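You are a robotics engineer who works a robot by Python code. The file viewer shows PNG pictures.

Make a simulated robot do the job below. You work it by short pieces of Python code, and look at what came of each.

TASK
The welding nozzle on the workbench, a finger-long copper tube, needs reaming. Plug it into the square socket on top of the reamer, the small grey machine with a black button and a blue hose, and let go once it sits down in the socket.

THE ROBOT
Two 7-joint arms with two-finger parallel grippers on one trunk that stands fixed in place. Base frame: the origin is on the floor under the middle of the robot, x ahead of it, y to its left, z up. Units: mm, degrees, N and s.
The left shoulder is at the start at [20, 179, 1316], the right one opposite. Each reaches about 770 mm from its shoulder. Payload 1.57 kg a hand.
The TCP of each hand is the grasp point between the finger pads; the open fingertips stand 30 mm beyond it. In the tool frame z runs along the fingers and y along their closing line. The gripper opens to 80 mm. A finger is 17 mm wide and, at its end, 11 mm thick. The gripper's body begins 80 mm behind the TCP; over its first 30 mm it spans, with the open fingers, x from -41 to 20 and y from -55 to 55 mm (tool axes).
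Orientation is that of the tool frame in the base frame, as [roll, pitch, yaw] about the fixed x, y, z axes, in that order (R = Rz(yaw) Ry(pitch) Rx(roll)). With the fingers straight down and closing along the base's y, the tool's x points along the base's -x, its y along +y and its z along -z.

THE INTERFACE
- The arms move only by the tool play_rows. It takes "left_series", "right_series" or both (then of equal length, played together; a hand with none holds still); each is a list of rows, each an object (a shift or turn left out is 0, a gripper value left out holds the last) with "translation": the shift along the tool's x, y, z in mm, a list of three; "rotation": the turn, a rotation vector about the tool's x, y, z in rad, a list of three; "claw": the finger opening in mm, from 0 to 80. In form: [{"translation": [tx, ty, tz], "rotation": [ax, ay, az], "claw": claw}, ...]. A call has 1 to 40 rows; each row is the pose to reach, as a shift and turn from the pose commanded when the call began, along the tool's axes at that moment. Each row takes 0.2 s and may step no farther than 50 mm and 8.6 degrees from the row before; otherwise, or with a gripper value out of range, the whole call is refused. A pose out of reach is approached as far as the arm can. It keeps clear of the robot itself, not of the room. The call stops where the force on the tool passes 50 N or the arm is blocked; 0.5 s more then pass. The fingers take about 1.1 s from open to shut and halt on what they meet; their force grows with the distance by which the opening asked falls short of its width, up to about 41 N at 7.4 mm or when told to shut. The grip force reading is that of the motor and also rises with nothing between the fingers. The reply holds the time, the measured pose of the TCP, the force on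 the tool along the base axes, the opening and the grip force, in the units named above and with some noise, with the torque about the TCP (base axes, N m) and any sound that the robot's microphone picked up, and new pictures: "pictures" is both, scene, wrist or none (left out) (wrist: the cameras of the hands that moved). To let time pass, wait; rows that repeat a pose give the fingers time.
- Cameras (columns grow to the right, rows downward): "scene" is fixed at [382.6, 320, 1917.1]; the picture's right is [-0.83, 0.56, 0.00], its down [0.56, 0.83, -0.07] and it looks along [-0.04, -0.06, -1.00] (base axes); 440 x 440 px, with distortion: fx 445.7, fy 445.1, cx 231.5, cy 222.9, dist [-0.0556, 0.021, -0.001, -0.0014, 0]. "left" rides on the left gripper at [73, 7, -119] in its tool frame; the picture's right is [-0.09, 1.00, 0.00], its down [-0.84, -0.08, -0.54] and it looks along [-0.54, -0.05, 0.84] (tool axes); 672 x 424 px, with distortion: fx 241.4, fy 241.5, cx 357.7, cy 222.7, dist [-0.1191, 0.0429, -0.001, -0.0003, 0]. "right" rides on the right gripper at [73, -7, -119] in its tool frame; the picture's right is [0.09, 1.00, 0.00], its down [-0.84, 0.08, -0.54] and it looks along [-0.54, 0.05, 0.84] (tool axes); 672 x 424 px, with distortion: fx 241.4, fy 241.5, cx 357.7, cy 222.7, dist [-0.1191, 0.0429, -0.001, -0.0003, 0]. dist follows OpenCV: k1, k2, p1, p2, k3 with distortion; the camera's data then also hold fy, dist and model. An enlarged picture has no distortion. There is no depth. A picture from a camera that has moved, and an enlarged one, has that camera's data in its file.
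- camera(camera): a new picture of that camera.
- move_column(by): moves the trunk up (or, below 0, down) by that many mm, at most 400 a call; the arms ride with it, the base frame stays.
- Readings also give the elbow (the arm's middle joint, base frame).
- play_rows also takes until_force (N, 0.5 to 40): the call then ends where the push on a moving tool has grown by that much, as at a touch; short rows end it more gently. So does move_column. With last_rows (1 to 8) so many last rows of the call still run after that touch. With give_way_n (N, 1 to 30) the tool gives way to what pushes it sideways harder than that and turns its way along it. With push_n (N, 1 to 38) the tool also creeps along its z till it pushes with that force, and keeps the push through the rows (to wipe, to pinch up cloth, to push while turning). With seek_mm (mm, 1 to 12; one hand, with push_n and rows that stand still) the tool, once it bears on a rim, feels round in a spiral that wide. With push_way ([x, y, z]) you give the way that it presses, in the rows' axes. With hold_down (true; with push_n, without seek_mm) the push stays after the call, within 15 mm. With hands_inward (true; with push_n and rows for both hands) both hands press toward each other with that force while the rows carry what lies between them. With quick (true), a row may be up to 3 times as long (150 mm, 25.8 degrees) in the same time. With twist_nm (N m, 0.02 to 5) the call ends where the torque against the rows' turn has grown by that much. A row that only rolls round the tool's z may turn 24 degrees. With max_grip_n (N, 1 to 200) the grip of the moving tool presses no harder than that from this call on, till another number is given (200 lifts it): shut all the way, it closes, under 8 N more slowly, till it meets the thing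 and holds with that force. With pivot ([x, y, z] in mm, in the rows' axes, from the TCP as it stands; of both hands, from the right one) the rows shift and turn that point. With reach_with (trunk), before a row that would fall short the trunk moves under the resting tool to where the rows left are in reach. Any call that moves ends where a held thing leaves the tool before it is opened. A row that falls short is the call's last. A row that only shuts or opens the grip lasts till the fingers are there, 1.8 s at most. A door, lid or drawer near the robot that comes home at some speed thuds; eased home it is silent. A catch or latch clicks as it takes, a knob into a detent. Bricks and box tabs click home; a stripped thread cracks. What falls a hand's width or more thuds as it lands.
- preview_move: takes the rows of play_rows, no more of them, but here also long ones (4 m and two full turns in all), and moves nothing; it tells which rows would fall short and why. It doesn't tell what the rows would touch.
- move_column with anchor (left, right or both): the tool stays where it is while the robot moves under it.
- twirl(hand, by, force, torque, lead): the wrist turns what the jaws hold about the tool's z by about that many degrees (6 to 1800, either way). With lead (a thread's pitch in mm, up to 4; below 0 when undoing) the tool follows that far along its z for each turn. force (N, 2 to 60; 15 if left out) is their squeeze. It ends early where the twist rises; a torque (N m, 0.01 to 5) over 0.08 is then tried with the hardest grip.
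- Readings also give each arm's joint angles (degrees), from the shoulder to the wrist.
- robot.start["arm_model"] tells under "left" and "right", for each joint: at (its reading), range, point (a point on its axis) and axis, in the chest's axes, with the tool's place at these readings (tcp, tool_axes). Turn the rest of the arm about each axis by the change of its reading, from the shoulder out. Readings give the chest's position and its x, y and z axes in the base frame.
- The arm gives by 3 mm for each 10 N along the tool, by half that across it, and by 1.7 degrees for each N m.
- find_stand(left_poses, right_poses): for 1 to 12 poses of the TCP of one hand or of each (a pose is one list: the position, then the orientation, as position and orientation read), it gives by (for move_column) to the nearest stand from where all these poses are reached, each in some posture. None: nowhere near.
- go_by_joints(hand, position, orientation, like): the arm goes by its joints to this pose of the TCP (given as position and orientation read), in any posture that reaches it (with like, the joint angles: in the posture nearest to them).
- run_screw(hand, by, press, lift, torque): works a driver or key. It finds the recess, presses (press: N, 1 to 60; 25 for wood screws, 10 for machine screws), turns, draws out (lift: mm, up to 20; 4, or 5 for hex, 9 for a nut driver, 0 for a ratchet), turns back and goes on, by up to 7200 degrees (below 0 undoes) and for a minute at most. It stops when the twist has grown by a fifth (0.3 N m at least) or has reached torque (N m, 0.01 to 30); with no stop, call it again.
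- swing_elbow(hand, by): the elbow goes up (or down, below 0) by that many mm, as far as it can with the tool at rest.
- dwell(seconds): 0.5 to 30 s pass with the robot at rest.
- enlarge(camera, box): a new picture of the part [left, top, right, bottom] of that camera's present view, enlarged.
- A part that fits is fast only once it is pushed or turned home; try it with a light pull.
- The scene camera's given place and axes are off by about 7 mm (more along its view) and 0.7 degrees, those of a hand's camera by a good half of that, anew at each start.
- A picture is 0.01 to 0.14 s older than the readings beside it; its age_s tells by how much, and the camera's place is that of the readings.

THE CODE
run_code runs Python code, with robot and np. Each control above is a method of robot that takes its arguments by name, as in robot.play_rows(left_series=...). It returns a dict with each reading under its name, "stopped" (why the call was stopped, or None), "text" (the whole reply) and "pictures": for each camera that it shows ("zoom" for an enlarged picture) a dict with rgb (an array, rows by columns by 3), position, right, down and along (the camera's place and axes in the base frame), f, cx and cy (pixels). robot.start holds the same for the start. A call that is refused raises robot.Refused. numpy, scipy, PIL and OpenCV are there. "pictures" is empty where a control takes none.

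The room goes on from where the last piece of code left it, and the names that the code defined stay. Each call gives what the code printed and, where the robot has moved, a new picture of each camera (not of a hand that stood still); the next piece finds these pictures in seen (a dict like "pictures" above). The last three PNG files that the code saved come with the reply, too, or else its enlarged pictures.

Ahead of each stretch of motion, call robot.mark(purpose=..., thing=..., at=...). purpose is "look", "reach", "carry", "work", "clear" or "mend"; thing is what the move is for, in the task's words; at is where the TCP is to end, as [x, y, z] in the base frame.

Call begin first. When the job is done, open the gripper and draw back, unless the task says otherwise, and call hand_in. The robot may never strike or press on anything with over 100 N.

Request:
begin()

```text
The code runs in /workdir/runs/start0.
t: 0.0
left_position: [285.7, 388.0, 1319.8]
left_orientation: [180.0, 0.0, -179.9]
left_ft_force: [0.0, -0.3, -0.4]
left_moment: [-0.03, 0.0, -0.02]
left_finger_gap: 80.0
left_gripper_force: 0.1
left_joint angles: [5.7, 115.1, 15.6, 101.0, 119.6, -104.5, 17.2]
left_elbow: [32.5, 438.0, 1450.5]
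right_position: [397.3, 57.9, 1253.1]
right_orientation: [-179.9, 0.0, 180.0]
right_ft_force: [0.1, -0.2, 0.7]
right_moment: [0.0, 0.0, 0.03]
right_finger_gap: 80.1
right_gripper_force: 0.1
right_joint angles: [101.6, 6.2, -76.3, 78.9, -81.1, 106.7, -104.6]
right_elbow: [307.1, -182.2, 1384.8]
trunk travel left (down, up): [-369.0, 201.0]
chest position: [-0.7, 1.0, 1316.8]
chest axes: [[1.0, 0.0002, 0.0], [-0.0002, 1.0, 0.0], [0.0, 0.0, 1.0]]
at 0 s; pictures: scene, right, left
```

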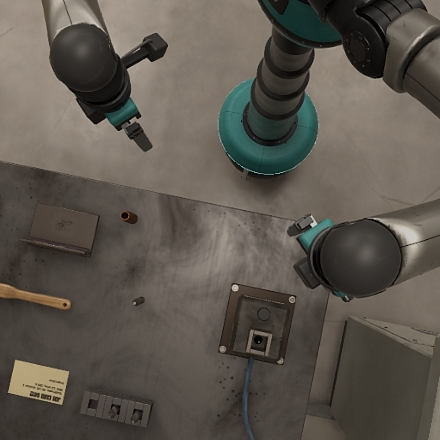

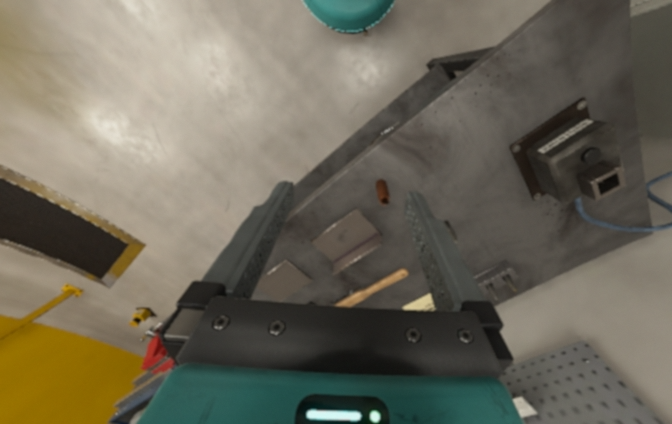

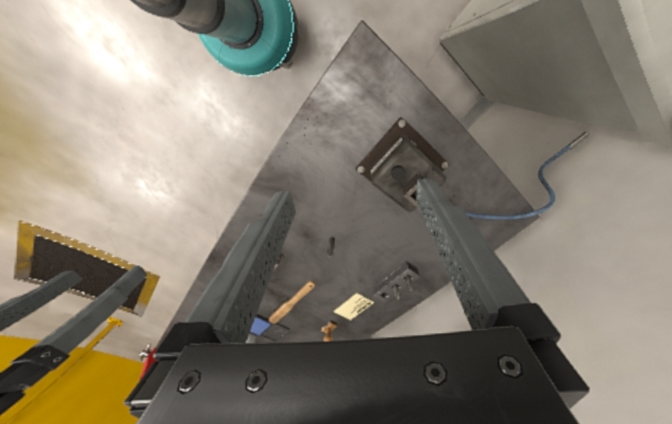

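```python
print(robot.start.keys())
for k,v in robot.start['pictures'].items():
    print(k,{a:b for a,b in v.items() if a!='rgb'})
from PIL import Image
z1=robot.enlarge(camera='scene',box=[100,188,160,248])
z2=robot.enlarge(camera='scene',box=[210,275,310,375])
z3=robot.enlarge(camera='right',box=[350,160,420,220])
print(z1['text'])
```

```text
dict_keys(['stopped', 'text', 't', 'left_position', 'left_orientation', 'left_ft_force', 'left_moment', 'left_finger_gap', 'left_gripper_force', 'left_joint angles', 'left_elbow', 'right_position', 'right_orientation', 'right_ft_force', 'right_moment', 'right_finger_gap', 'right_gripper_force', 'right_joint angles', 'right_elbow', 'trunk travel left (down, up)', 'chest position', 'chest axes', 'pictures', 'arm_model'])
scene {'position': array([ 382.6,  320. , 1917.1]), 'right': array([-0.8306,  0.5568,  0.    ]), 'down': array([ 0.5556,  0.8288, -0.0663]), 'along': array([-0.0369, -0.0551, -0.9978]), 'f': 445.7, 'cx': 231.5, 'cy': 222.9, 'fy': 445.1, 'dist': array([-0.0556,  0.021 , -0.001 , -0.0014,  0.    ]), 'model': 'radial', 'age_s': 0.097}
right {'position': array([ 322.9,   50.2, 1372.1]), 'right': array([-9.310e-02,  9.956e-01, -2.000e-04]), 'down': array([0.8363, 0.0783, 0.5427]), 'along': array([ 0.5403,  0.0504, -0.8399]), 'f': 241.4, 'cx': 357.7, 'cy': 222.7, 'fy': 241.5, 'dist': array([-0.1191,  0.0429, -0.001 , -0.0003,  0.    ]), 'model': 'radial', 'age_s': 0.119}
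left {'position': array([ 213.1,  394. , 1438. ]), 'right': array([0.092 , 0.9958, 0.0017]), 'down': array([ 0.8369, -0.0783,  0.5417]), 'along': array([ 0.5396, -0.0484, -0.8406]), 'f': 241.4, 'cx': 357.7, 'cy': 222.7, 'fy': 241.5, 'dist': array([-0.1191,  0.0429, -0.001 , -0.0003,  0.    ]), 'model': 'radial', 'age_s': 0.097}
7.28 times; it has an f, cx and cy of its own
at 0 s; pictures: 002_zoom.png, 003_zoom.png, 004_zoom.png
```

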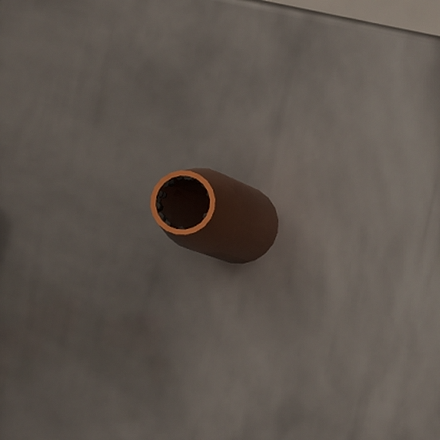

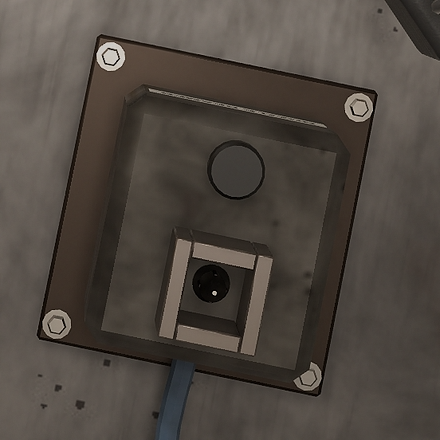

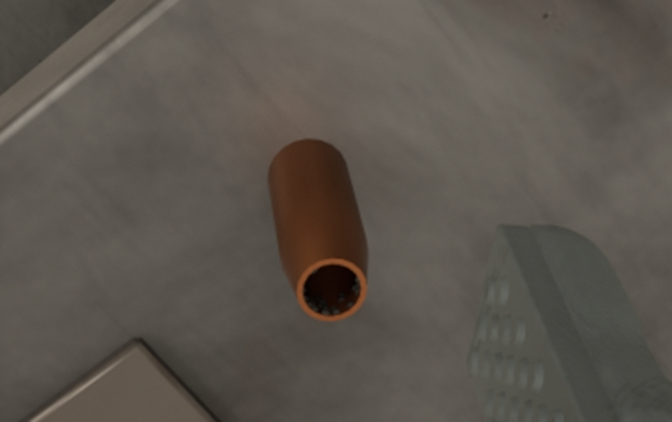

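```python
z4=robot.enlarge(camera='scene',box=[234,317,284,367])
z5=robot.enlarge(camera='right',box=[500,90,660,230])
z6=robot.enlarge(camera='left',box=[345,110,465,220])
for z in (z1,z2,z3,z4,z5,z6):
    v=z['pictures']['zoom']; print({a:b for a,b in v.items() if a!='rgb'}, v['rgb'].shape)
```

```text
{'position': array([ 382.6,  320. , 1917.1]), 'right': array([-0.8306,  0.5568,  0.    ]), 'down': array([ 0.5556,  0.8288, -0.0663]), 'along': array([-0.0369, -0.0551, -0.9978]), 'f': 3245.3, 'cx': 961.1, 'cy': 255.4, 'age_s': 0.097} (440, 440, 3)
{'position': array([ 382.6,  320. , 1917.1]), 'right': array([-0.8306,  0.5568,  0.    ]), 'down': array([ 0.5556,  0.8288, -0.0663]), 'along': array([-0.0369, -0.0551, -0.9978]), 'f': 1930.6, 'cx': 94.8, 'cy': -226.3, 'age_s': 0.097} (440, 440, 3)
{'position': array([ 322.9,   50.2, 1372.1]), 'right': array([-9.310e-02,  9.956e-01, -2.000e-04]), 'down': array([0.8363, 0.0783, 0.5427]), 'along': array([ 0.5403,  0.0504, -0.8399]), 'f': 1674.9, 'cx': 143.1, 'cy': 441.2, 'age_s': 0.119} (422, 672, 3)
{'position': array([ 382.6,  320. , 1917.1]), 'right': array([-0.8306,  0.5568,  0.    ]), 'down': array([ 0.5556,  0.8288, -0.0663]), 'along': array([-0.0369, -0.0551, -0.9978]), 'f': 3851.4, 'cx': -19.9, 'cy': -816.6, 'age_s': 0.097} (440, 440, 3)
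{'position': array([ 322.9,   50.2, 1372.1]), 'right': array([-9.310e-02,  9.956e-01, -2.000e-04]), 'down': array([0.8363, 0.0783, 0.5427]), 'along': array([ 0.5403,  0.0504, -0.8399]), 'f': 668.6, 'cx': -322.0, 'cy': 399.3, 'age_s': 0.119} (422, 672, 3)
{'position': array([ 213.1,  394. , 1438. ]), 'right': array([0.092 , 0.9958, 0.0017]), 'down': array([ 0.8369, -0.0783,  0.5417]), 'along': array([ 0.5396, -0.0484, -0.8406]), 'f': 885.9, 'cx': 153.6, 'cy': 432.3, 'age_s': 0.097} (422, 672, 3)
at 0 s; pictures: 005_zoom.png, 006_zoom.png, 007_zoom.png
```

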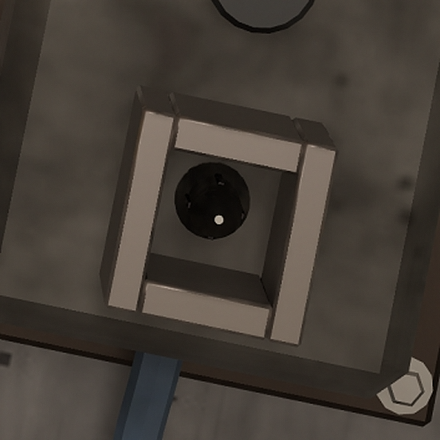

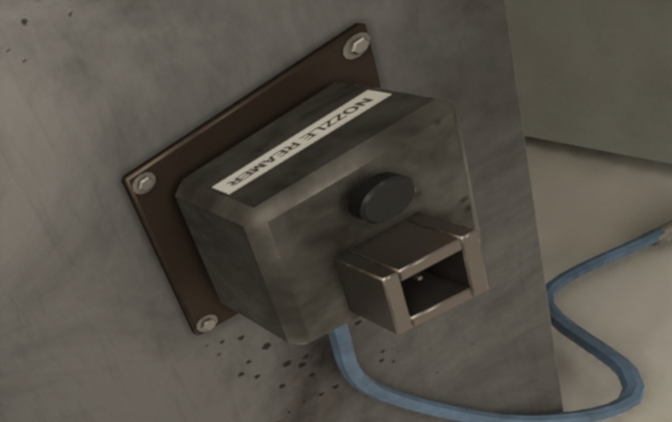

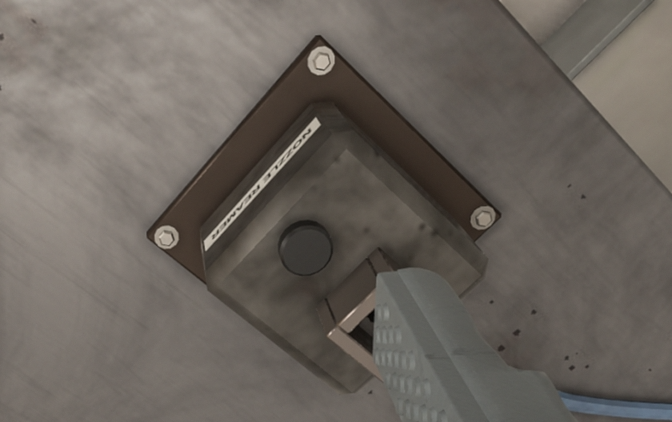

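```python
def ray(p,u,v):
    x=(u-p['cx'])/p['f']; y=(v-p['cy'])/p.get('fy',p['f'])
    if 'dist' in p:
        import cv2
        x,y=cv2.undistortPoints(np.array([[[x,y]]],float),np.eye(3),np.array(p['dist']))[0,0]
    d=p['along']+x*p['right']+y*p['down']
    return np.array(p['position'],float), d/np.linalg.norm(d)
def tri(*rs):
    A=np.zeros((3,3));b=np.zeros(3)
    for o,d in rs:
        M=np.eye(3)-np.outer(d,d);A+=M;b+=M@o
    X=np.linalg.solve(A,b)
    return X.round(1),[round(float(np.linalg.norm(np.cross(X-o,d))),1) for o,d in rs]
def atz(r,z):
    o,d=r; return o+d*(z-o[2])/d[2]
Z=lambda z:z['pictures']['zoom']
P1,P2,P3,P4,P5,P6=[Z(z) for z in (z1,z2,z3,z4,z5,z6)]
print('A',tri(ray(P2,111,56),ray(P6,166,237),ray(P5,144,182)))
print('B',tri(ray(P2,359,107),ray(P6,321,61),ray(P5,357,45)))
print('C',tri(ray(P2,308,377),ray(P6,483,217)))
print('D',tri(ray(P2,57,324),ray(P5,207,323)))
print('button',tri(ray(P2,236,171),ray(P6,306,249),ray(P5,387,198)))
print('TL',tri(ray(P4,143,111),ray(P5,385,277),ray(P6,329,335)))
print('TR',tri(ray(P4,336,151),ray(P5,473,231)))
print('BR',tri(ray(P4,299,344),ray(P5,490,287)))
print('BL',tri(ray(P4,108,304),ray(P5,398,334)))
print('noz top',tri(ray(P1,183,202),ray(P3,332,289)))
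print('noz bot',tri(ray(P1,243,227),ray(P3,307,172)))
print('pin',tri(ray(P4,218.5,219.5),ray(P5,420,278)))
```

```text
A (array([418.5, 388.4, 892.5]), [4.1, 5.0, 0.9])
B (array([323.5, 485.9, 887.9]), [3.7, 4.9, 1.8])
C (array([428.7, 592.3, 872.5]), [0.1, 0.1])
D (array([521.1, 491.9, 891.5]), [0.4, 0.4])
button (array([395.6, 461.9, 988.9]), [2.7, 3.0, 1.2])
TL (array([ 435.9,  470.1, 1009.1]), [2.0, 1.6, 1.2])
TR (array([ 405.3,  503.6, 1007.4]), [0.6, 0.6])
BR (array([ 436.1,  535. , 1009.6]), [1.6, 1.6])
BL (array([ 468.8,  502.6, 1009.6]), [0.5, 0.5])
noz top (array([531.5, 123.9, 959.3]), [2.4, 2.4])
noz bot (array([533.1, 124.3, 875.5]), [2.8, 2.8])
pin (array([437. , 503. , 999.5]), [0.9, 0.9])
at 0 s; pictures: none, as the robot has not moved
```

```python
from scipy.spatial.transform import Rotation as Rot
import json
print(robot.start['arm_model'])
print(robot.find_stand(left_poses=[[532,124,1040,180,0,180],[532,124,950,180,0,180],[437,503,1110,180,0,180],[437,503,1045,180,0,180]]))
def Rof(o): return Rot.from_euler('xyz',o,degrees=True).as_matrix()
cmd={'p':np.array(robot.start['left_position']),'R':Rof(robot.start['left_orientation'])}
def rows_for(pts,Rs=None,claws=None):
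    rows=[]
    for i,p in enumerate(pts):
        r={'translation':(cmd['R'].T@(np.array(p)-cmd['p'])).tolist()}
        if Rs is not None: r['rotation']=Rot.from_matrix(cmd['R'].T@Rs[i]).as_rotvec().tolist()
        if claws is not None and claws[i] is not None: r['claw']=float(claws[i])
        rows.append(r)
    return rows
def ease(n):
    t=np.arange(1,n+1)/n; return 3*t**2-2*t**3
def bez(ctrl,s):
    c=[np.array(x,float) for x in ctrl]
    while len(c)>1: c=[a*(1-s)+b*s for a,b in zip(c[:-1],c[1:])]
    return c[0]
ctrl=[cmd['p'],[440,330,1200],[532,160,1110],[532,124,1030]]
pts=[bez(ctrl,s) for s in ease(16)]
print(np.round(pts))
pv=robot.preview_move(left_series=rows_for(pts+[[532,124,990],[532,124,950]]))
print(pv)
```

```text
{'left': {'at': [5.65, 115.06, 15.63, 101.05, 119.6, -104.5, 17.21], 'range': [[-66.0, 170.0], [-23.0, 147.0], [-147.0, 147.0], [2.0, 144.0], [-164.0, 164.0], [-115.0, 115.0], [-172.0, 172.0]], 'point': [[20.0, 113.2, 0.0], [20.0, 179.2, 0.0], [16.4, 258.4, 36.8], [34.3, 439.8, 132.3], [117.8, 439.8, 167.4], [286.8, 387.6, 213.2], [286.9, 387.6, 158.2]], 'axis': [[0.0, -1.0, 0.0], [0.9951, 0.0, 0.0985], [0.0417, -0.9059, -0.4214], [0.354, 0.4078, -0.8416], [-0.925, 0.2856, -0.2507], [-0.295, -0.9555, -0.0002], [-0.0004, -0.0001, 1.0]], 'slides': [False, False, False, False, False, False, False], 'tcp': [286.9, 387.6, 3.2], 'tool_axes': [[-1.0, -0.001, -0.0004], [-0.001, 1.0, 0.0001], [0.0004, 0.0001, -1.0]]}, 'right': {'at': [101.63, 6.21, -76.28, 78.92, -81.11, 106.7, -104.6], 'range': [[-66.0, 170.0], [-23.0, 147.0], [-147.0, 147.0], [2.0, 144.0], [-164.0, 164.0], [-115.0, 115.0], [-172.0, 172.0]], 'point': [[20.0, -113.2, 0.0], [20.0, -179.2, 0.0], [105.1, -188.7, 17.5], [305.1, -183.4, 65.5], [352.6, -111.9, 94.4], [396.7, 57.5, 146.9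], [396.7, 57.5, 91.9]], 'axis': [[0.0, -1.0, 0.0], [0.2015, 0.0, -0.9795], [0.9737, -0.1081, 0.2003], [-0.2209, -0.2358, 0.9464], [0.2412, 0.927, 0.2873], [-0.9678, 0.2518, 0.0001], [-0.0001, 0.0, -1.0]], 'slides': [False, False, False, False, False, False, False], 'tcp': [396.7, 57.5, -63.1], 'tool_axes': [[-1.0, -0.0003, 0.0001], [-0.0003, 1.0, 0.0], [-0.0001, 0.0, -1.0]]}}
{'stopped': None, 'text': 'by: None', 'by': None, 'pictures': {}}
[[ 291.  386. 1316.]
 [ 305.  380. 1305.]
 [ 327.  369. 1287.]
 [ 353.  354. 1266.]
 [ 383.  333. 1241.]
 [ 413.  307. 1214.]
 [ 441.  278. 1187.]
 [ 467.  248. 1160.]
 [ 488.  218. 1134.]
 [ 505.  191. 1110.]
 [ 518.  168. 1088.]
 [ 525.  150. 1068.]
 [ 530.  137. 1052.]
 [ 531.  129. 1040.]
 [ 532.  125. 1033.]
 [ 532.  124. 1030.]]
{'stopped': None, 'text': 'left hand would fall short: row 10, 11, 12, 13, 14, 15, 16, 17, 18 (row 10: joint 1, 2 at its end (1 is at the shoulder); short by 21.0 mm and 0.0 degrees; another posture of the arm reaches the last pose; with reach_with the robot looks for a place from which the rows are in reach)', 'left hand would fall short': 'row 10, 11, 12, 13, 14, 15, 16, 17, 18 (row 10: joint 1, 2 at its end (1 is at the shoulder); short by 21.0 mm and 0.0 degrees; another posture of the arm reaches the last pose; with reach_with the robot looks for a place from which the rows are in reach)', 'pictures': {}}
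at 0 s; pictures: scene
```

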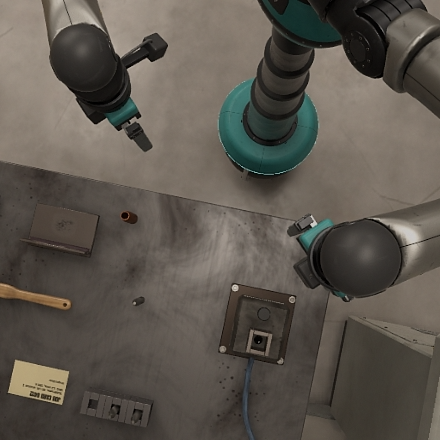

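```python
for p in [[532,124,1040,180,0,180],[532,124,950,180,0,180],[437,503,1110,180,0,180],[437,503,1045,180,0,180]]:
    print(p,robot.find_stand(left_poses=[p])['text'],'| right:',robot.find_stand(right_poses=[p])['text'])
AM=robot.start['arm_model']
chest=np.array(robot.start['chest position'])
def fk(side,q,ch=None):
    m=AM[side]; ch=chest if ch is None else ch
    R=np.eye(3);t=np.zeros(3);P=[]
    for i in range(7):
        p=np.array(m['point'][i]);a=np.array(m['axis'][i]);a=a/np.linalg.norm(a)
        P.append(R@p+t+ch)
        Ri=Rot.from_rotvec(a*np.radians(q[i]-m['at'][i])).as_matrix()
        t=R@(p-Ri@p)+t;R=R@Ri
    return R@np.array(m['tcp'])+t+ch,R@np.array(m['tool_axes']).T,P
from scipy.optimize import least_squares
def ik(side,p,R,q0,ch=None,w=0.001):
    lo,hi=np.array(AM[side]['range']).T
    def f(q):
        a,b,_=fk(side,q,ch)
        return np.r_[a-p,200*Rot.from_matrix(b.T@R).as_rotvec(),w*(q-q0)]
    s=least_squares(f,np.clip(q0,lo+.1,hi-.1),bounds=(lo,hi))
    return s.x,np.linalg.norm(s.fun[:6])
q=np.array(robot.start['left_joint angles'])
for p in pts+[[532,124,990],[532,124,950]]:
    q,e=ik('left',np.array(p),cmd['R'],q,w=0.02)
    print(np.round(p),q.round(),round(e,1),fk('left',q)[2][3].round())
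```

```text
[532, 124, 1040, 180, 0, 180] by: 0.0 | right: by: None
[532, 124, 950, 180, 0, 180] by: -100.0 | right: by: None
[437, 503, 1110, 180, 0, 180] by: 0.0 | right: by: None
[437, 503, 1045, 180, 0, 180] by: 0.0 | right: by: None
[ 291.  386. 1316.] [   4.  115.   16.  101.  120. -103.   17.] 0.0 [  37.  440. 1451.]
[ 305.  380. 1305.] [  -0.  117.   17.  101.  120. -100.   18.] 0.0 [  47.  436. 1456.]
[ 327.  369. 1287.] [ -7. 119.  19. 100. 121. -94.  18.] 0.0 [  65.  429. 1463.]
[ 353.  354. 1266.] [-16. 123.  22.  99. 122. -88.  19.] 0.0 [  91.  418. 1471.]
[ 383.  333. 1241.] [-25. 128.  25.  96. 123. -81.  20.] 0.0 [ 123.  403. 1476.]
[ 413.  307. 1214.] [-34. 133.  28.  93. 125. -76.  22.] 0.0 [ 158.  383. 1476.]
[ 441.  278. 1187.] [-43. 139.  31.  89. 127. -71.  23.] 0.0 [ 194.  359. 1469.]
[ 467.  248. 1160.] [-50. 145.  33.  84. 128. -67.  25.] 0.0 [ 226.  333. 1457.]
[ 488.  218. 1134.] [-61. 147.  44.  78. 122. -70.  29.] 0.0 [ 252.  322. 1423.]
[ 505.  191. 1110.] [-66. 147.  50.  79. 116. -67.  34.] 13.9 [ 261.  321. 1404.]
[ 518.  168. 1088.] [-66. 147.  48.  83. 115. -59.  37.] 34.1 [ 261.  321. 1403.]
[ 525.  150. 1068.] [-66. 147.  46.  86. 114. -54.  40.] 50.7 [ 261.  322. 1403.]
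[ 530.  137. 1052.] [-66. 147.  44.  88. 112. -49.  42.] 63.2 [ 260.  322. 1402.]
[ 531.  129. 1040.] [-66. 147.  43.  90. 112. -46.  43.] 71.7 [ 260.  323. 1402.]
[ 532.  125. 1033.] [-66. 147.  42.  91. 111. -44.  44.] 76.5 [ 260.  323. 1401.]
[ 532.  124. 1030.] [-66. 147.  42.  91. 111. -44.  44.] 78.2 [ 260.  323. 1401.]
[532 124 990] [-66. 147.  37.  94. 109. -36.  46.] 96.0 [ 260.  325. 1399.]
[532 124 950] [-66. 147.  32.  96. 107. -30.  48.] 117.4 [ 260.  326. 1398.]
at 0 s; pictures: scene
```

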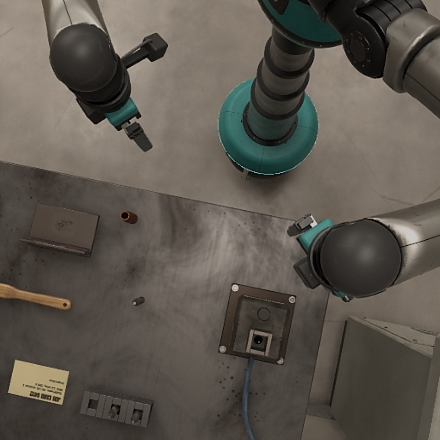

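```python
def Rt(psi,th):
    psi,th=np.radians([psi,th]);h=np.array([np.cos(psi),np.sin(psi),0]);k=np.array([0,0,1.])
    z=np.sin(th)*h-np.cos(th)*k;x=-np.cos(th)*h-np.sin(th)*k
    return np.c_[x,np.cross(z,x),z]
eul=lambda R:Rot.from_matrix(R).as_euler('xyz',degrees=True).round(2).tolist()
# right arm as point cloud with radii
rp,rR,rP=fk('right',robot.start['right_joint angles'])
def body(p,R,P):
    S=[]
    for a,b,r in [(P[1],P[3],50),(P[3],P[5],45),(P[5],p-R[:,2]*110,45)]:
        for s in np.linspace(0,1,10): S.append((*(a+(b-a)*s),r))
    for y in (-45,45):
        for z in np.linspace(-110,25,8): S.append((*(p+R@[0,y,z]),12 if z>-70 else 25))
    S.append((*(p+R@[80,0,-125]),30))
    return np.array(S)
RB=body(rp,rR,rP)
def clear(q):
    B=body(*fk('left',q))
    return (np.linalg.norm(B[:,None,:3]-RB[None,:,:3],axis=2)-B[:,None,3]-RB[None,:,3]).min()
q0=np.array(robot.start['left_joint angles'])
for psi,th in [(0,0),(-15,20),(-30,20),(-45,20),(-30,25),(-45,25)]:
    R=Rt(psi,th);g=np.array([532,124,948.]);pre=g-R[:,2]*80
    print(psi,th,robot.find_stand(left_poses=[[*g,*eul(R)],[*pre,*eul(R)],[437,503,1110,*eul(Rt(20,th))],[437,503,1045,*eul(Rt(20,th))]])['text'])
    for qs in ([80,20,80,60,90,-60,0],[60,20,50,60,120,-60,0]):
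        qp,e=ik('left',pre,R,np.array(qs,float),w=0.01);qg,e2=ik('left',g,R,qp,w=0.01)
        path=[q0+(qp-q0)*s for s in np.linspace(0,1,11)]
        T=np.array([fk('left',x)[0] for x in path]);d=(T[-1]-T[0]);d/=np.linalg.norm(d)
        print('   ',qp.round(),round(e,1),round(e2,1),'elbow',fk('left',qp)[2][3].round(),'clear',round(clear(qp)),round(clear(qg)),'path clear',round(min(clear(x) for x in path)),'dev',np.linalg.norm(np.cross(T-T[0],d),axis=1).max().round())
```

```text
0 0 by: None
    [ 73. -22. 147.   2. 164. -79.  33.] 152.4 134.2 elbow [ 275.   85. 1211.] clear -7 47 path clear -7 dev 311.0
    [  61.   11.  -39.   56.   40. -104.   25.] 0.0 0.0 elbow [ 282.  218. 1195.] clear 11 30 path clear 11 dev 185.0
-15 20 by: -100.0
    [  36.   13.  -20.   92.   22. -102.    7.] 0.0 0.0 elbow [ 209.  235. 1101.] clear 4 51 path clear 4 dev 171.0
    [ 41.  23. -33.  92.  35. -96.  18.] 0.0 0.0 elbow [ 218.  278. 1126.] clear 5 51 path clear 5 dev 164.0
-30 20 by: -100.0
    [  37.   16.  -19.   90.   31. -100.   -8.] 0.0 0.0 elbow [ 213.  251. 1109.] clear 28 61 path clear 28 dev 162.0
    [ 42.  25. -33.  90.  43. -93.   2.] 0.0 0.0 elbow [ 219.  291. 1134.] clear 30 62 path clear 30 dev 155.0
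-45 20 by: -100.0
    [ 40.  18. -19.  84.  38. -99. -24.] 0.0 0.0 elbow [ 220.  260. 1119.] clear 50 70 path clear 50 dev 156.0
    [ 45.  27. -33.  84.  50. -92. -16.] 0.0 0.0 elbow [ 224.  298. 1144.] clear 54 72 path clear 54 dev 149.0
-30 25 by: -100.0
    [ 32.  17. -17.  95.  31. -96.  -8.] 0.0 0.0 elbow [ 193.  258. 1095.] clear 32 66 path clear 32 dev 155.0
    [ 37.  27. -29.  95.  41. -89.   1.] 0.0 0.0 elbow [ 199.  300. 1119.] clear 32 67 path clear 32 dev 151.0
-45 25 by: -100.0
    [ 36.  19. -16.  89.  40. -96. -25.] 0.0 0.0 elbow [ 203.  269. 1107.] clear 62 80 path clear 62 dev 148.0
    [ 40.  29. -29.  89.  51. -88. -17.] 0.0 0.0 elbow [ 206.  308. 1131.] clear 62 81 path clear 62 dev 143.0
at 0 s; pictures: scene
```

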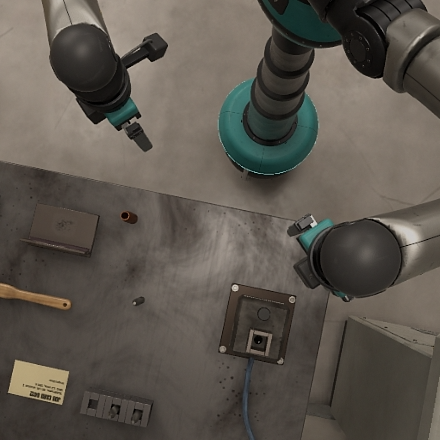

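```python
Rg=Rt(-40,20);g=np.array([532,124,948.]);pre=g-Rg[:,2]*80
for p,R in [(g,Rg),(pre,Rg),([437,503,1110],Rt(20,20)),([437,503,1045],Rt(20,20))]:
    print(np.round(p),robot.find_stand(left_poses=[[*p,*eul(R)]])['text'])
for qs in ([45,27,-33,84,50,-92,-16],[52,35,-50,85,60,-80,0],[60,42,-65,85,70,-75,0],[75,48,-90,85,80,-60,0]):
    qp,e=ik('left',pre,Rg,np.array(qs,float),w=0.01)
    print(qp.round(),e,fk('left',qp)[2][3].round())
    for s in np.linspace(0,1,6):
        x=q0+(qp-q0)*s;p,R,P=fk('left',x);print('    ',p.round(),R[:,2].round(2),'elb',P[3].round(),round(clear(x)))
    q=qp
    for p,R in [(g,Rg),([525,150,1060],Rg),([480,320,1110],Rt(-10,20)),([437,503,1110],Rt(20,20)),([437,503,1045],Rt(20,20))]:
        q,e=ik('left',np.array(p),R,q,w=0.02);print('  >',q.round(),round(e,1),round(clear(q)))
```

```text
[532. 124. 948.] by: -100.0
[ 511.  142. 1023.] by: 0.0
[ 437  503 1110] by: 0.0
[ 437  503 1045] by: -100.0
[ 44.  26. -33.  86.  48. -92. -10.] 0.00035906317109377577 [ 222.  296. 1140.]
     [ 286.  389. 1320.] [ 0.  0. -1.] elb [  33.  441. 1449.] 216
     [ 311.  435. 1242.] [ 0.09 -0.1  -0.99] elb [  37.  469. 1362.] 247
     [ 350.  431. 1151.] [ 0.13 -0.17 -0.98] elb [  65.  466. 1276.] 247
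     [ 404.  374. 1072.] [ 0.15 -0.22 -0.96] elb [ 112.  434. 1205.] 218
     [ 462.  273. 1026.] [ 0.18 -0.23 -0.96] elb [ 168.  375. 1158.] 145
     [ 511.  142. 1023.] [ 0.26 -0.22 -0.94] elb [ 222.  296. 1140.] 47
  > [ 43.  20. -36.  71.  43. -79. -16.] 0.0 69
  > [ 49.  26. -32.  84.  50. -96. -11.] 0.0 57
  > [  41.   44.  -14.   96.   52. -104.    6.] 0.0 147
  > [ 32.  57.  -0.  82.  49. -98.  11.] 0.0 247
  > [ 24.  54.   1.  80.  47. -89.  10.] 0.0 247
[ 53.  35. -51.  86.  60. -82.  -2.] 9.107632531461003e-05 [ 230.  331. 1181.]
     [ 286.  389. 1320.] [ 0.  0. -1.] elb [  33.  441. 1449.] 216
     [ 311.  431. 1242.] [ 0.09 -0.12 -0.99] elb [  34.  468. 1370.] 247
     [ 351.  424. 1152.] [ 0.13 -0.2  -0.97] elb [  61.  469. 1292.] 247
     [ 405.  365. 1075.] [ 0.14 -0.25 -0.96] elb [ 110.  444. 1229.] 211
     [ 463.  266. 1030.] [ 0.17 -0.25 -0.95] elb [ 170.  397. 1191.] 138
     [ 511.  142. 1023.] [ 0.26 -0.22 -0.94] elb [ 230.  331. 1181.] 47
  > [ 50.  27. -54.  71.  56. -71.  -8.] 0.0 70
  > [ 58.  35. -50.  84.  63. -85.  -4.] 0.0 61
  > [ 53.  59. -40.  96.  67. -89.  15.] 0.0 147
  > [ 46.  75. -36.  82.  71. -81.  21.] 0.0 247
  > [ 39.  73. -38.  80.  69. -71.  22.] 0.0 247
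[ 61.  39. -65.  86.  68. -74.   1.] 0.00017877958818277205 [ 237.  346. 1212.]
     [ 286.  389. 1320.] [ 0.  0. -1.] elb [  33.  441. 1449.] 216
     [ 311.  430. 1240.] [ 0.09 -0.14 -0.99] elb [  32.  467. 1373.] 247
     [ 352.  418. 1150.] [ 0.13 -0.23 -0.96] elb [  59.  470. 1299.] 247
     [ 408.  356. 1075.] [ 0.15 -0.28 -0.95] elb [ 111.  448. 1242.] 204
     [ 465.  257. 1032.] [ 0.18 -0.27 -0.95] elb [ 174.  405. 1212.] 131
     [ 511.  142. 1023.] [ 0.26 -0.22 -0.94] elb [ 237.  346. 1212.] 47
  > [ 57.  31. -68.  71.  64. -65.  -4.] 0.0 69
  > [ 66.  39. -64.  84.  71. -78.  -1.] 0.0 62
  > [ 65.  64. -58.  96.  74. -81.  18.] 0.0 147
  > [ 61.  78. -57.  82.  76. -76.  23.] 0.0 247
  > [ 54.  77. -60.  80.  75. -65.  24.] 0.0 247
[ 77.  42. -89.  86.  79. -62.   5.] 0.00039381685716887685 [ 248.  355. 1265.]
     [ 286.  389. 1320.] [ 0.  0. -1.] elb [  33.  441. 1449.] 216
     [ 312.  425. 1235.] [ 0.1  -0.17 -0.98] elb [  29.  467. 1374.] 247
     [ 358.  403. 1143.] [ 0.15 -0.3  -0.94] elb [  59.  470. 1304.] 245
     [ 416.  330. 1071.] [ 0.16 -0.35 -0.92] elb [ 117.  449. 1257.] 185
     [ 469.  232. 1033.] [ 0.18 -0.32 -0.93] elb [ 186.  409. 1243.] 116
     [ 511.  142. 1023.] [ 0.26 -0.22 -0.94] elb [ 248.  355. 1265.] 47
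  > [ 70.  33. -91.  71.  77. -54.   0.] 0.0 66
  > [ 81.  42. -87.  84.  83. -66.   2.] 0.0 62
  > [ 85.  67. -85.  96.  81. -72.  20.] 0.0 147
  > [ 84.  80. -85.  82.  81. -71.  24.] 0.0 247
  > [ 77.  78. -89.  80.  81. -60.  25.] 0.0 247
at 0 s; pictures: scene
```

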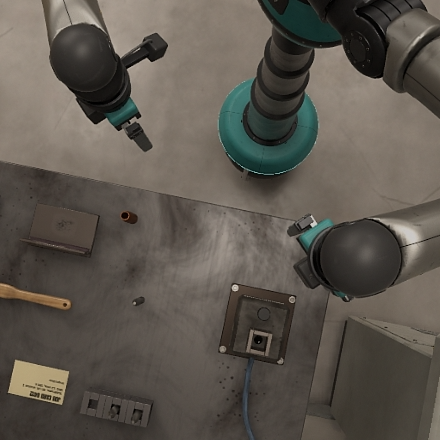

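```python
for p,R in [(g,Rg),(pre,Rg),([437,503,1110],Rt(20,20)),([437,503,1045],Rt(20,20)),([437,503,1030],Rt(20,20))]:
    print(np.round(p),robot.preview_move(left_series=rows_for([p],[R]))['text'])
    print('   ',eul(R),robot.find_stand(left_poses=[[*p,*eul(R)]])['text'])
```

```text
[532. 124. 948.] left hand would fall short: row 1 (row 1: joint 1, 2 at its end (1 is at the shoulder); short by 105.0 mm and 9.0 degrees; another posture of the arm reaches the last pose; with reach_with the robot looks for a place from which the rows are in reach)
    [180.0, 20.0, 140.0] by: -100.0
[ 511.  142. 1023.] left hand would fall short: row 1 (row 1: joint 1, 2 at its end (1 is at the shoulder); short by 31.0 mm and 3.0 degrees; another posture of the arm reaches the last pose; with reach_with the robot looks for a place from which the rows are in reach)
    [180.0, 20.0, 140.0] by: 0.0
[ 437  503 1110] every row is in reach
    [-180.0, 20.0, -160.0] by: 0.0
[ 437  503 1045] every row is in reach
    [-180.0, 20.0, -160.0] by: -100.0
[ 437  503 1030] every row is in reach
    [-180.0, 20.0, -160.0] by: -100.0
at 0 s; pictures: scene
```

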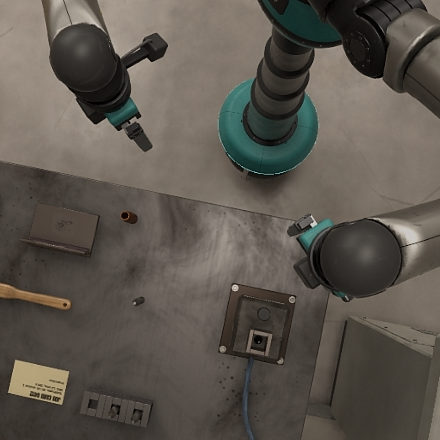

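```python
z7=robot.enlarge(camera='left',box=[240,170,350,270])
z8=robot.enlarge(camera='left',box=[385,160,485,250])
z9=robot.enlarge(camera='left',box=[260,225,430,335])
P7,P8,P9=Z(z7),Z(z8),Z(z9)
print(z7['text'],z7.keys())
```

```text
4.09 times; it has an f, cx and cy of its own dict_keys(['stopped', 'text', '4.09 times; it has an f, cx and cy of its own', 'pictures'])
at 0 s; pictures: 043_zoom.png, 044_zoom.png, 045_zoom.png
```

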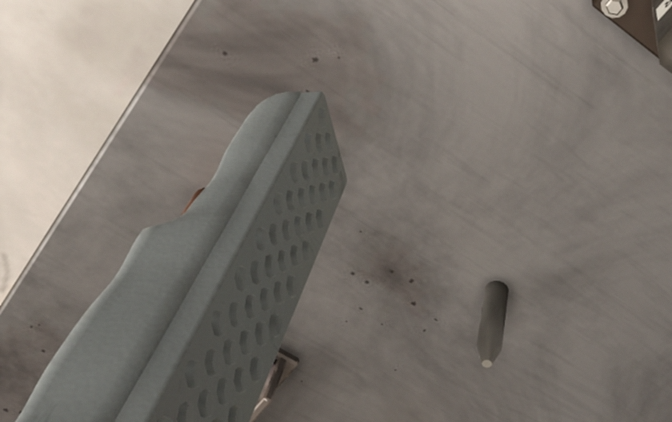

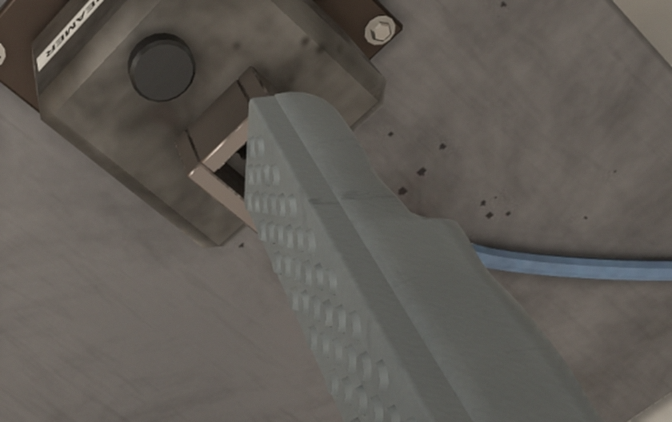

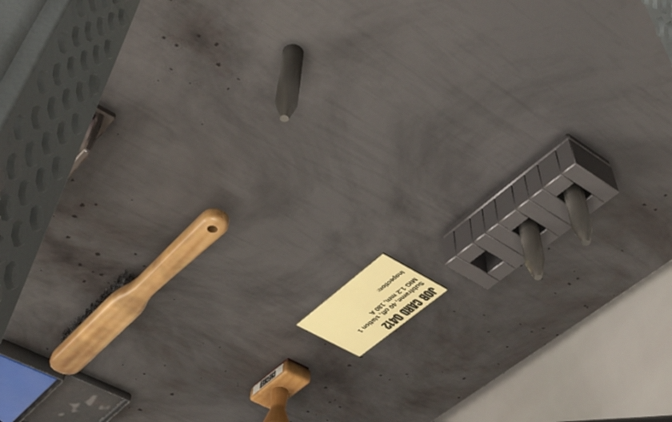

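```python
z10=robot.enlarge(camera='scene',box=[0,270,160,430])
z11=robot.enlarge(camera='right',box=[300,190,530,320])
z12=robot.enlarge(camera='scene',box=[10,180,160,330])
P10,P11,P12=Z(z10),Z(z11),Z(z12)
```

```text
at 0 s; pictures: 046_zoom.png, 047_zoom.png, 048_zoom.png
```

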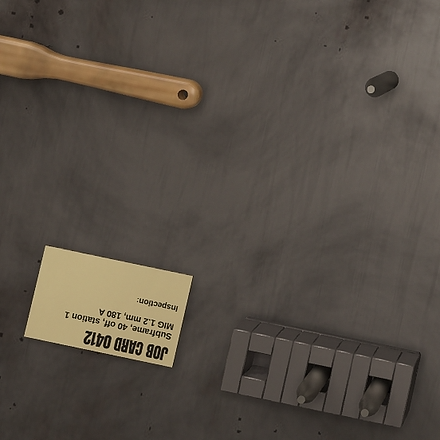

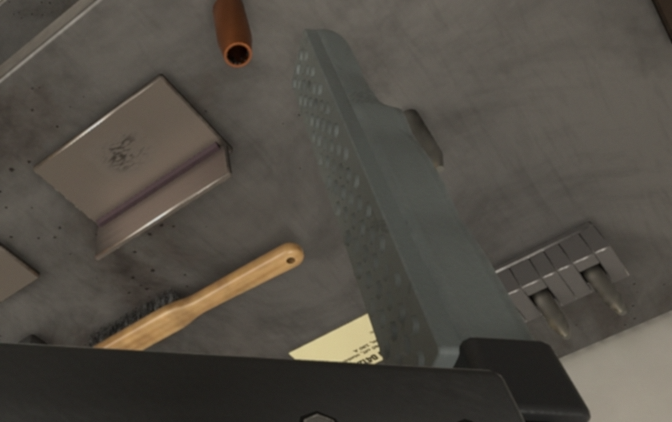

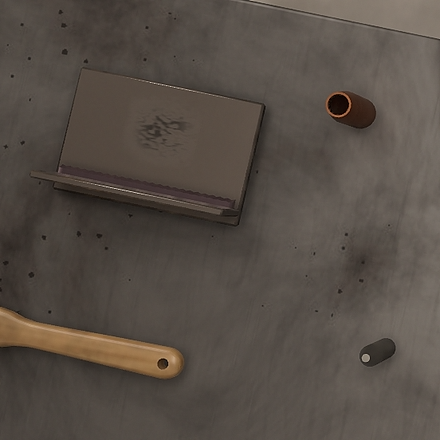

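```python
print('punch tip',tri(ray(P7,487,363.5),ray(P12,365.5,358)))
print('brush hole',tri(ray(P9,212.5,228),ray(P10,183,95),ray(P11,291,260)))
print('plate corner',tri(ray(P12,265,103),ray(P11,161,75)))
print('plate top',tri(ray(P12,222,214),ray(P11,231,175)))
```

```text
punch tip (array([611.2, 291.5, 971.3]), [3.9, 3.9])
brush hole (array([749.9, 208. , 936.1]), [4.1, 4.8, 1.0])
plate corner (array([590.2,  75.9, 892.6]), [3.0, 3.0])
plate top (array([654.4, 139.9, 937. ]), [2.8, 2.8])
at 0 s; pictures: none, as the robot has not moved
```

```python
g=np.array([531,124,952.]);pre=g-Rg[:,2]*85
qp,e=ik('left',pre,Rg,np.array([56,35,-54,86,62,-80,-1.]),w=0.01)
print(pre,qp,e)
robot.mark(purpose='reach',thing='welding nozzle',at=pre.round(1).tolist())
r=robot.go_by_joints(hand='left',position=pre.tolist(),orientation=eul(Rg),like=qp.tolist())
print(r['text'])
```

```text
[ 508.72977643  142.68693638 1031.87387277] [ 55.44092651  37.12640063 -53.90885666  87.74255896  62.33704108
 -80.98728581  -0.82587983] 0.00012324080980768347
t: 3.2
left_position: [508.4, 142.3, 1032.2]
left_orientation: [179.9, 20.0, 140.1]
left_ft_force: [-0.5, 0.0, 0.2]
left_moment: [-0.03, -0.01, -0.01]
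left_finger_gap: 80.0
left_gripper_force: 0.1
left_joint angles: [55.2, 37.4, -53.5, 88.3, 62.1, -81.2, -0.6]
left_elbow: [232.2, 336.9, 1188.3]
right_position: [397.2, 58.1, 1253.1]
right_orientation: [-179.9, 0.0, 180.0]
right_ft_force: [0.0, -0.3, -0.7]
right_moment: [-0.03, -0.03, -0.02]
right_finger_gap: 80.1
right_gripper_force: 0.0
right_joint angles: [101.7, 6.2, -76.3, 78.8, -81.1, 106.7, -104.6]
right_elbow: [307.1, -182.2, 1384.8]
trunk travel left (down, up): [-369.0, 201.0]
chest position: [-0.7, 1.1, 1316.3]
chest axes: [[1.0, -0.0001, 0.0], [0.0001, 1.0, -0.0001], [0.0, 0.0001, 1.0]]
at 3 s; pictures: scene, left
```

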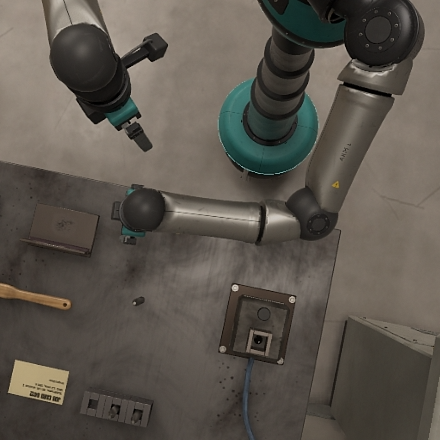

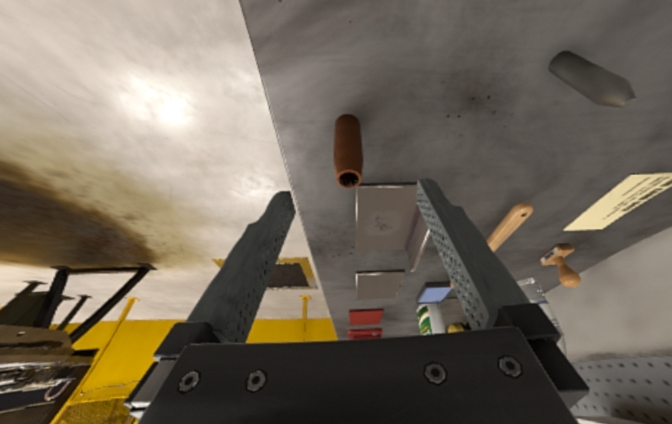

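```python
cmd={'p':pre.copy(),'R':Rg.copy()}
rpre=r
Q1=Z(robot.enlarge(camera='left',box=[300,105,400,195]))
Q2=Z(robot.enlarge(camera='left',box=[440,30,660,240]))
Q3=Z(robot.enlarge(camera='left',box=[270,160,450,260]))
print({a:b for a,b in Q1.items() if a!='rgb'})
```

```text
{'position': array([ 426.8,  218.9, 1118.1]), 'right': array([0.7049, 0.7085, 0.0335]), 'down': array([ 0.4086, -0.4442,  0.7974]), 'along': array([ 0.5799, -0.5485, -0.6025]), 'f': 1087.7, 'cx': 371.7, 'cy': 547.2, 'age_s': 0.099}
at 3 s; pictures: 051_zoom.png, 052_zoom.png, 053_zoom.png
```

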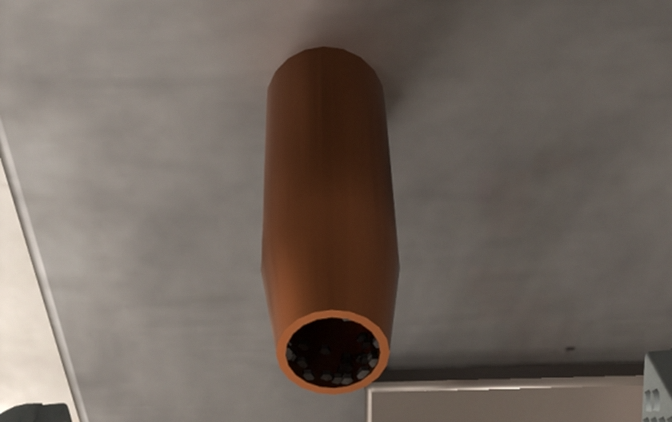

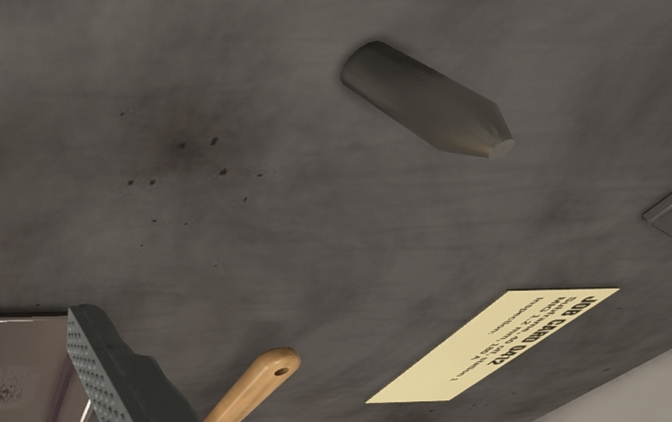

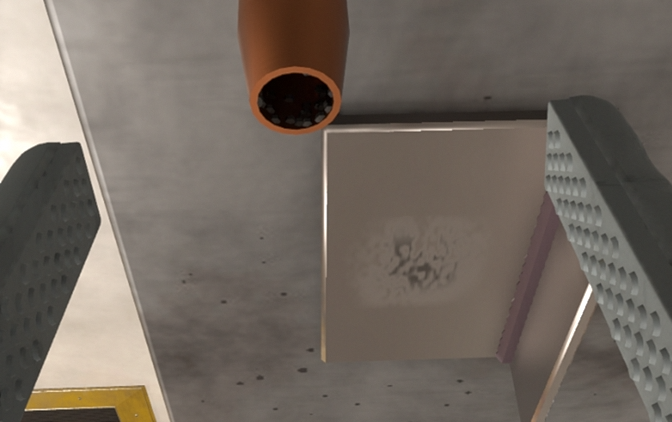

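```python
cam_of={}
for p in (P1,P2,P4,P10,P12): cam_of[id(p)]=0
for p in (P6,P7,P8,P9,Q1,Q2,Q3): cam_of[id(p)]=1
for p in (P3,P5,P11): cam_of[id(p)]=2
obs={'A':[(P2,111,56),(P6,166,237),(P5,144,182)],
'B':[(P2,359,107),(P6,321,61),(P5,357,45)],
'C':[(P2,308,377),(P6,483,217)],'D':[(P2,57,324),(P5,207,323)],
'button':[(P2,236,171),(P6,306,249),(P5,387,198)],
'TL':[(P4,143,111),(P5,385,277),(P6,329,335)],'TR':[(P4,336,151),(P5,473,231)],
'BR':[(P4,299,344),(P5,490,287)],'BL':[(P4,108,304),(P5,398,334)],'pin':[(P4,218.5,219.5),(P5,420,278)],
'noz':[(P1,183,202),(P3,332,289),(Q1,333,352)],
'punch':[(P7,487,363.5),(P12,365.5,358),(Q2,502,149)],
'brush':[(P9,212.5,228),(P10,183,95),(P11,291,260),(Q2,282,371)],
'c1':[(P10,46,246),(P9,297,324),(Q2,366,403),(P11,289,352)],
'c2':[(P10,193,276),(P9,384,253),(Q2,508,291)],
'c3':[(P10,172,368),(P9,447,290),(Q2,620,288)],
'c4':[(P10,24,338),(P9,359,356),(Q2,449,401)],
'plate':[(P12,265,103),(P11,161,75),(Q1,368,389)],
's1':[(Q2,214,141),(P7,412,280.5)],'s2':[(Q2,223,172),(P7,413,303)],'s3':[(Q2,130,183),(P7,352.5,273)],'s4':[(Q2,152,182),(P7,367,282)]}
def corr(p,c):
    M=np.c_[p['right'],p['down'],p['along']]
    M2=M@Rot.from_rotvec(np.radians(c[3:])).as_matrix()
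    q=dict(p);q['position']=p['position']+M@c[:3];q['right'],q['down'],q['along']=M2.T
    return q
def proj(p,X):
    d=np.array(X)-p['position'];z=d@p['along']
    return np.stack([p['cx']+p['f']*(d@p['right'])/z,p['cy']+p['f']*(d@p['down'])/z],-1)
tp=np.array(rpre['left_position']);tR=Rof(rpre['left_orientation'])
fing=[((1,-40),(80,143)),((-1,-40),(101,218)),((1,40),(548,101)),((-1,40),(545,183))]
def BA():
    names=list(obs)
    X0=[tri(*[ray(*o) for o in obs[n]])[0] for n in names]
    def f(v):
        C=v[:18].reshape(3,6);w,zt=v[18:20];X=v[20:].reshape(-1,3);res=[]
        for n,x in zip(names,X):
            for p,u,vv in obs[n]: res+=list((proj(corr(p,C[cam_of[id(p)]]),x)-[u,vv])/1.2)
        for (s,y),uv in fing: res+=list((proj(corr(Q3,C[1]),tp+tR@[s*w,y,zt])-uv)/3)
        res+=list(C[0]/[5,5,8,.5,.5,.5])+list(C[1]/[2.5,2.5,3,.3,.3,.3])+list(C[2]/[2.5,2.5,3,.3,.3,.3])+[(w-8)/1,(zt-30)/1]
        return np.array(res)
    s=least_squares(f,np.r_[np.zeros(18),8,30,np.ravel(X0)])
    cov=np.linalg.inv(s.jac.T@s.jac);sd=np.sqrt(np.diag(cov))
    print('rms',np.sqrt(np.mean(s.fun**2)),'max',abs(s.fun).max());print(s.x[:18].reshape(3,6).round(2),s.x[18:20])
    X=dict(zip(names,s.x[20:].reshape(-1,3)))
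    for n,d in zip(names,sd[20:].reshape(-1,3)): print(n,X[n].round(1),d.round(1))
    return s.x[:18].reshape(3,6),X
C,X=BA()
```

```text
rms 0.5697732483718729 max 3.700305310480113
[[ 1.69  2.93 -5.79  0.59  0.07 -0.21]
 [ 2.03 -0.41 11.1  -0.05  0.08  0.05]
 [ 2.81 -0.65 -2.99  0.18  0.18  0.26]] [ 7.73591841 29.37961474]
A [413.5 387.2 905.7] [1.1 0.9 2.4]
B [320.6 481.  905.2] [1.2 1.  2.8]
C [419.9 581.  903.1] [1.5 1.3 3.8]
D [512.8 486.3 906.1] [1.4 1.1 2.9]
button [ 391.1  458.8 1001.1] [1.1 0.8 2.2]
TL [ 430.8  466.6 1020.4] [1.1 0.7 2.1]
TR [ 399.4  498.9 1018.2] [1.1 0.8 2.3]
BR [ 430.4  529.9 1021. ] [1.2 0.9 2.4]
BL [ 462.2  498.2 1020. ] [1.2 0.8 2.3]
pin [ 430.9  498.3 1010.8] [1.2 0.8 2.3]
noz [522.9 124.2 974.6] [1.  0.9 1.6]
punch [607.  292.6 972.8] [1.2 0.8 1.6]
brush [745.6 210.2 937.3] [1.8 1.  2. ]
c1 [922.6 248.7 898.7] [2.4 1.3 2.4]
c2 [833.5 338.4 897.7] [2.  1.2 2.2]
c3 [887.9 392.3 897.6] [2.1 1.4 2.3]
c4 [978.2 301.9 897.8] [2.5 1.4 2.5]
plate [580.8  77.6 908.8] [1.3 1.3 2. ]
s1 [595.2 236.7 896.5] [2.3 0.8 3.1]
s2 [612.8 234.2 898. ] [2.5 0.8 3.1]
s3 [585.1 198.9 897.1] [2.9 0.9 4.1]
s4 [592.8 207.  897.2] [2.8 0.9 3.8]
at 3 s; pictures: none, as the robot has not moved
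```

```python
Q4=Z(robot.enlarge(camera='right',box=[265,155,445,255]))
Q5=Z(robot.enlarge(camera='right',box=[170,160,520,400]))
Q6=Z(robot.enlarge(camera='left',box=[160,160,560,410]))
for p in (Q3,Q4,Q5,Q6): print(p['f'],p['cx'],p['cy'])
```

```text
880.2 326.8 258.6
878.7 346.1 277.3
391.2 358.4 108.1
371.7 331.7 105.3
at 3 s; pictures: 054_zoom.png, 055_zoom.png, 056_zoom.png
```

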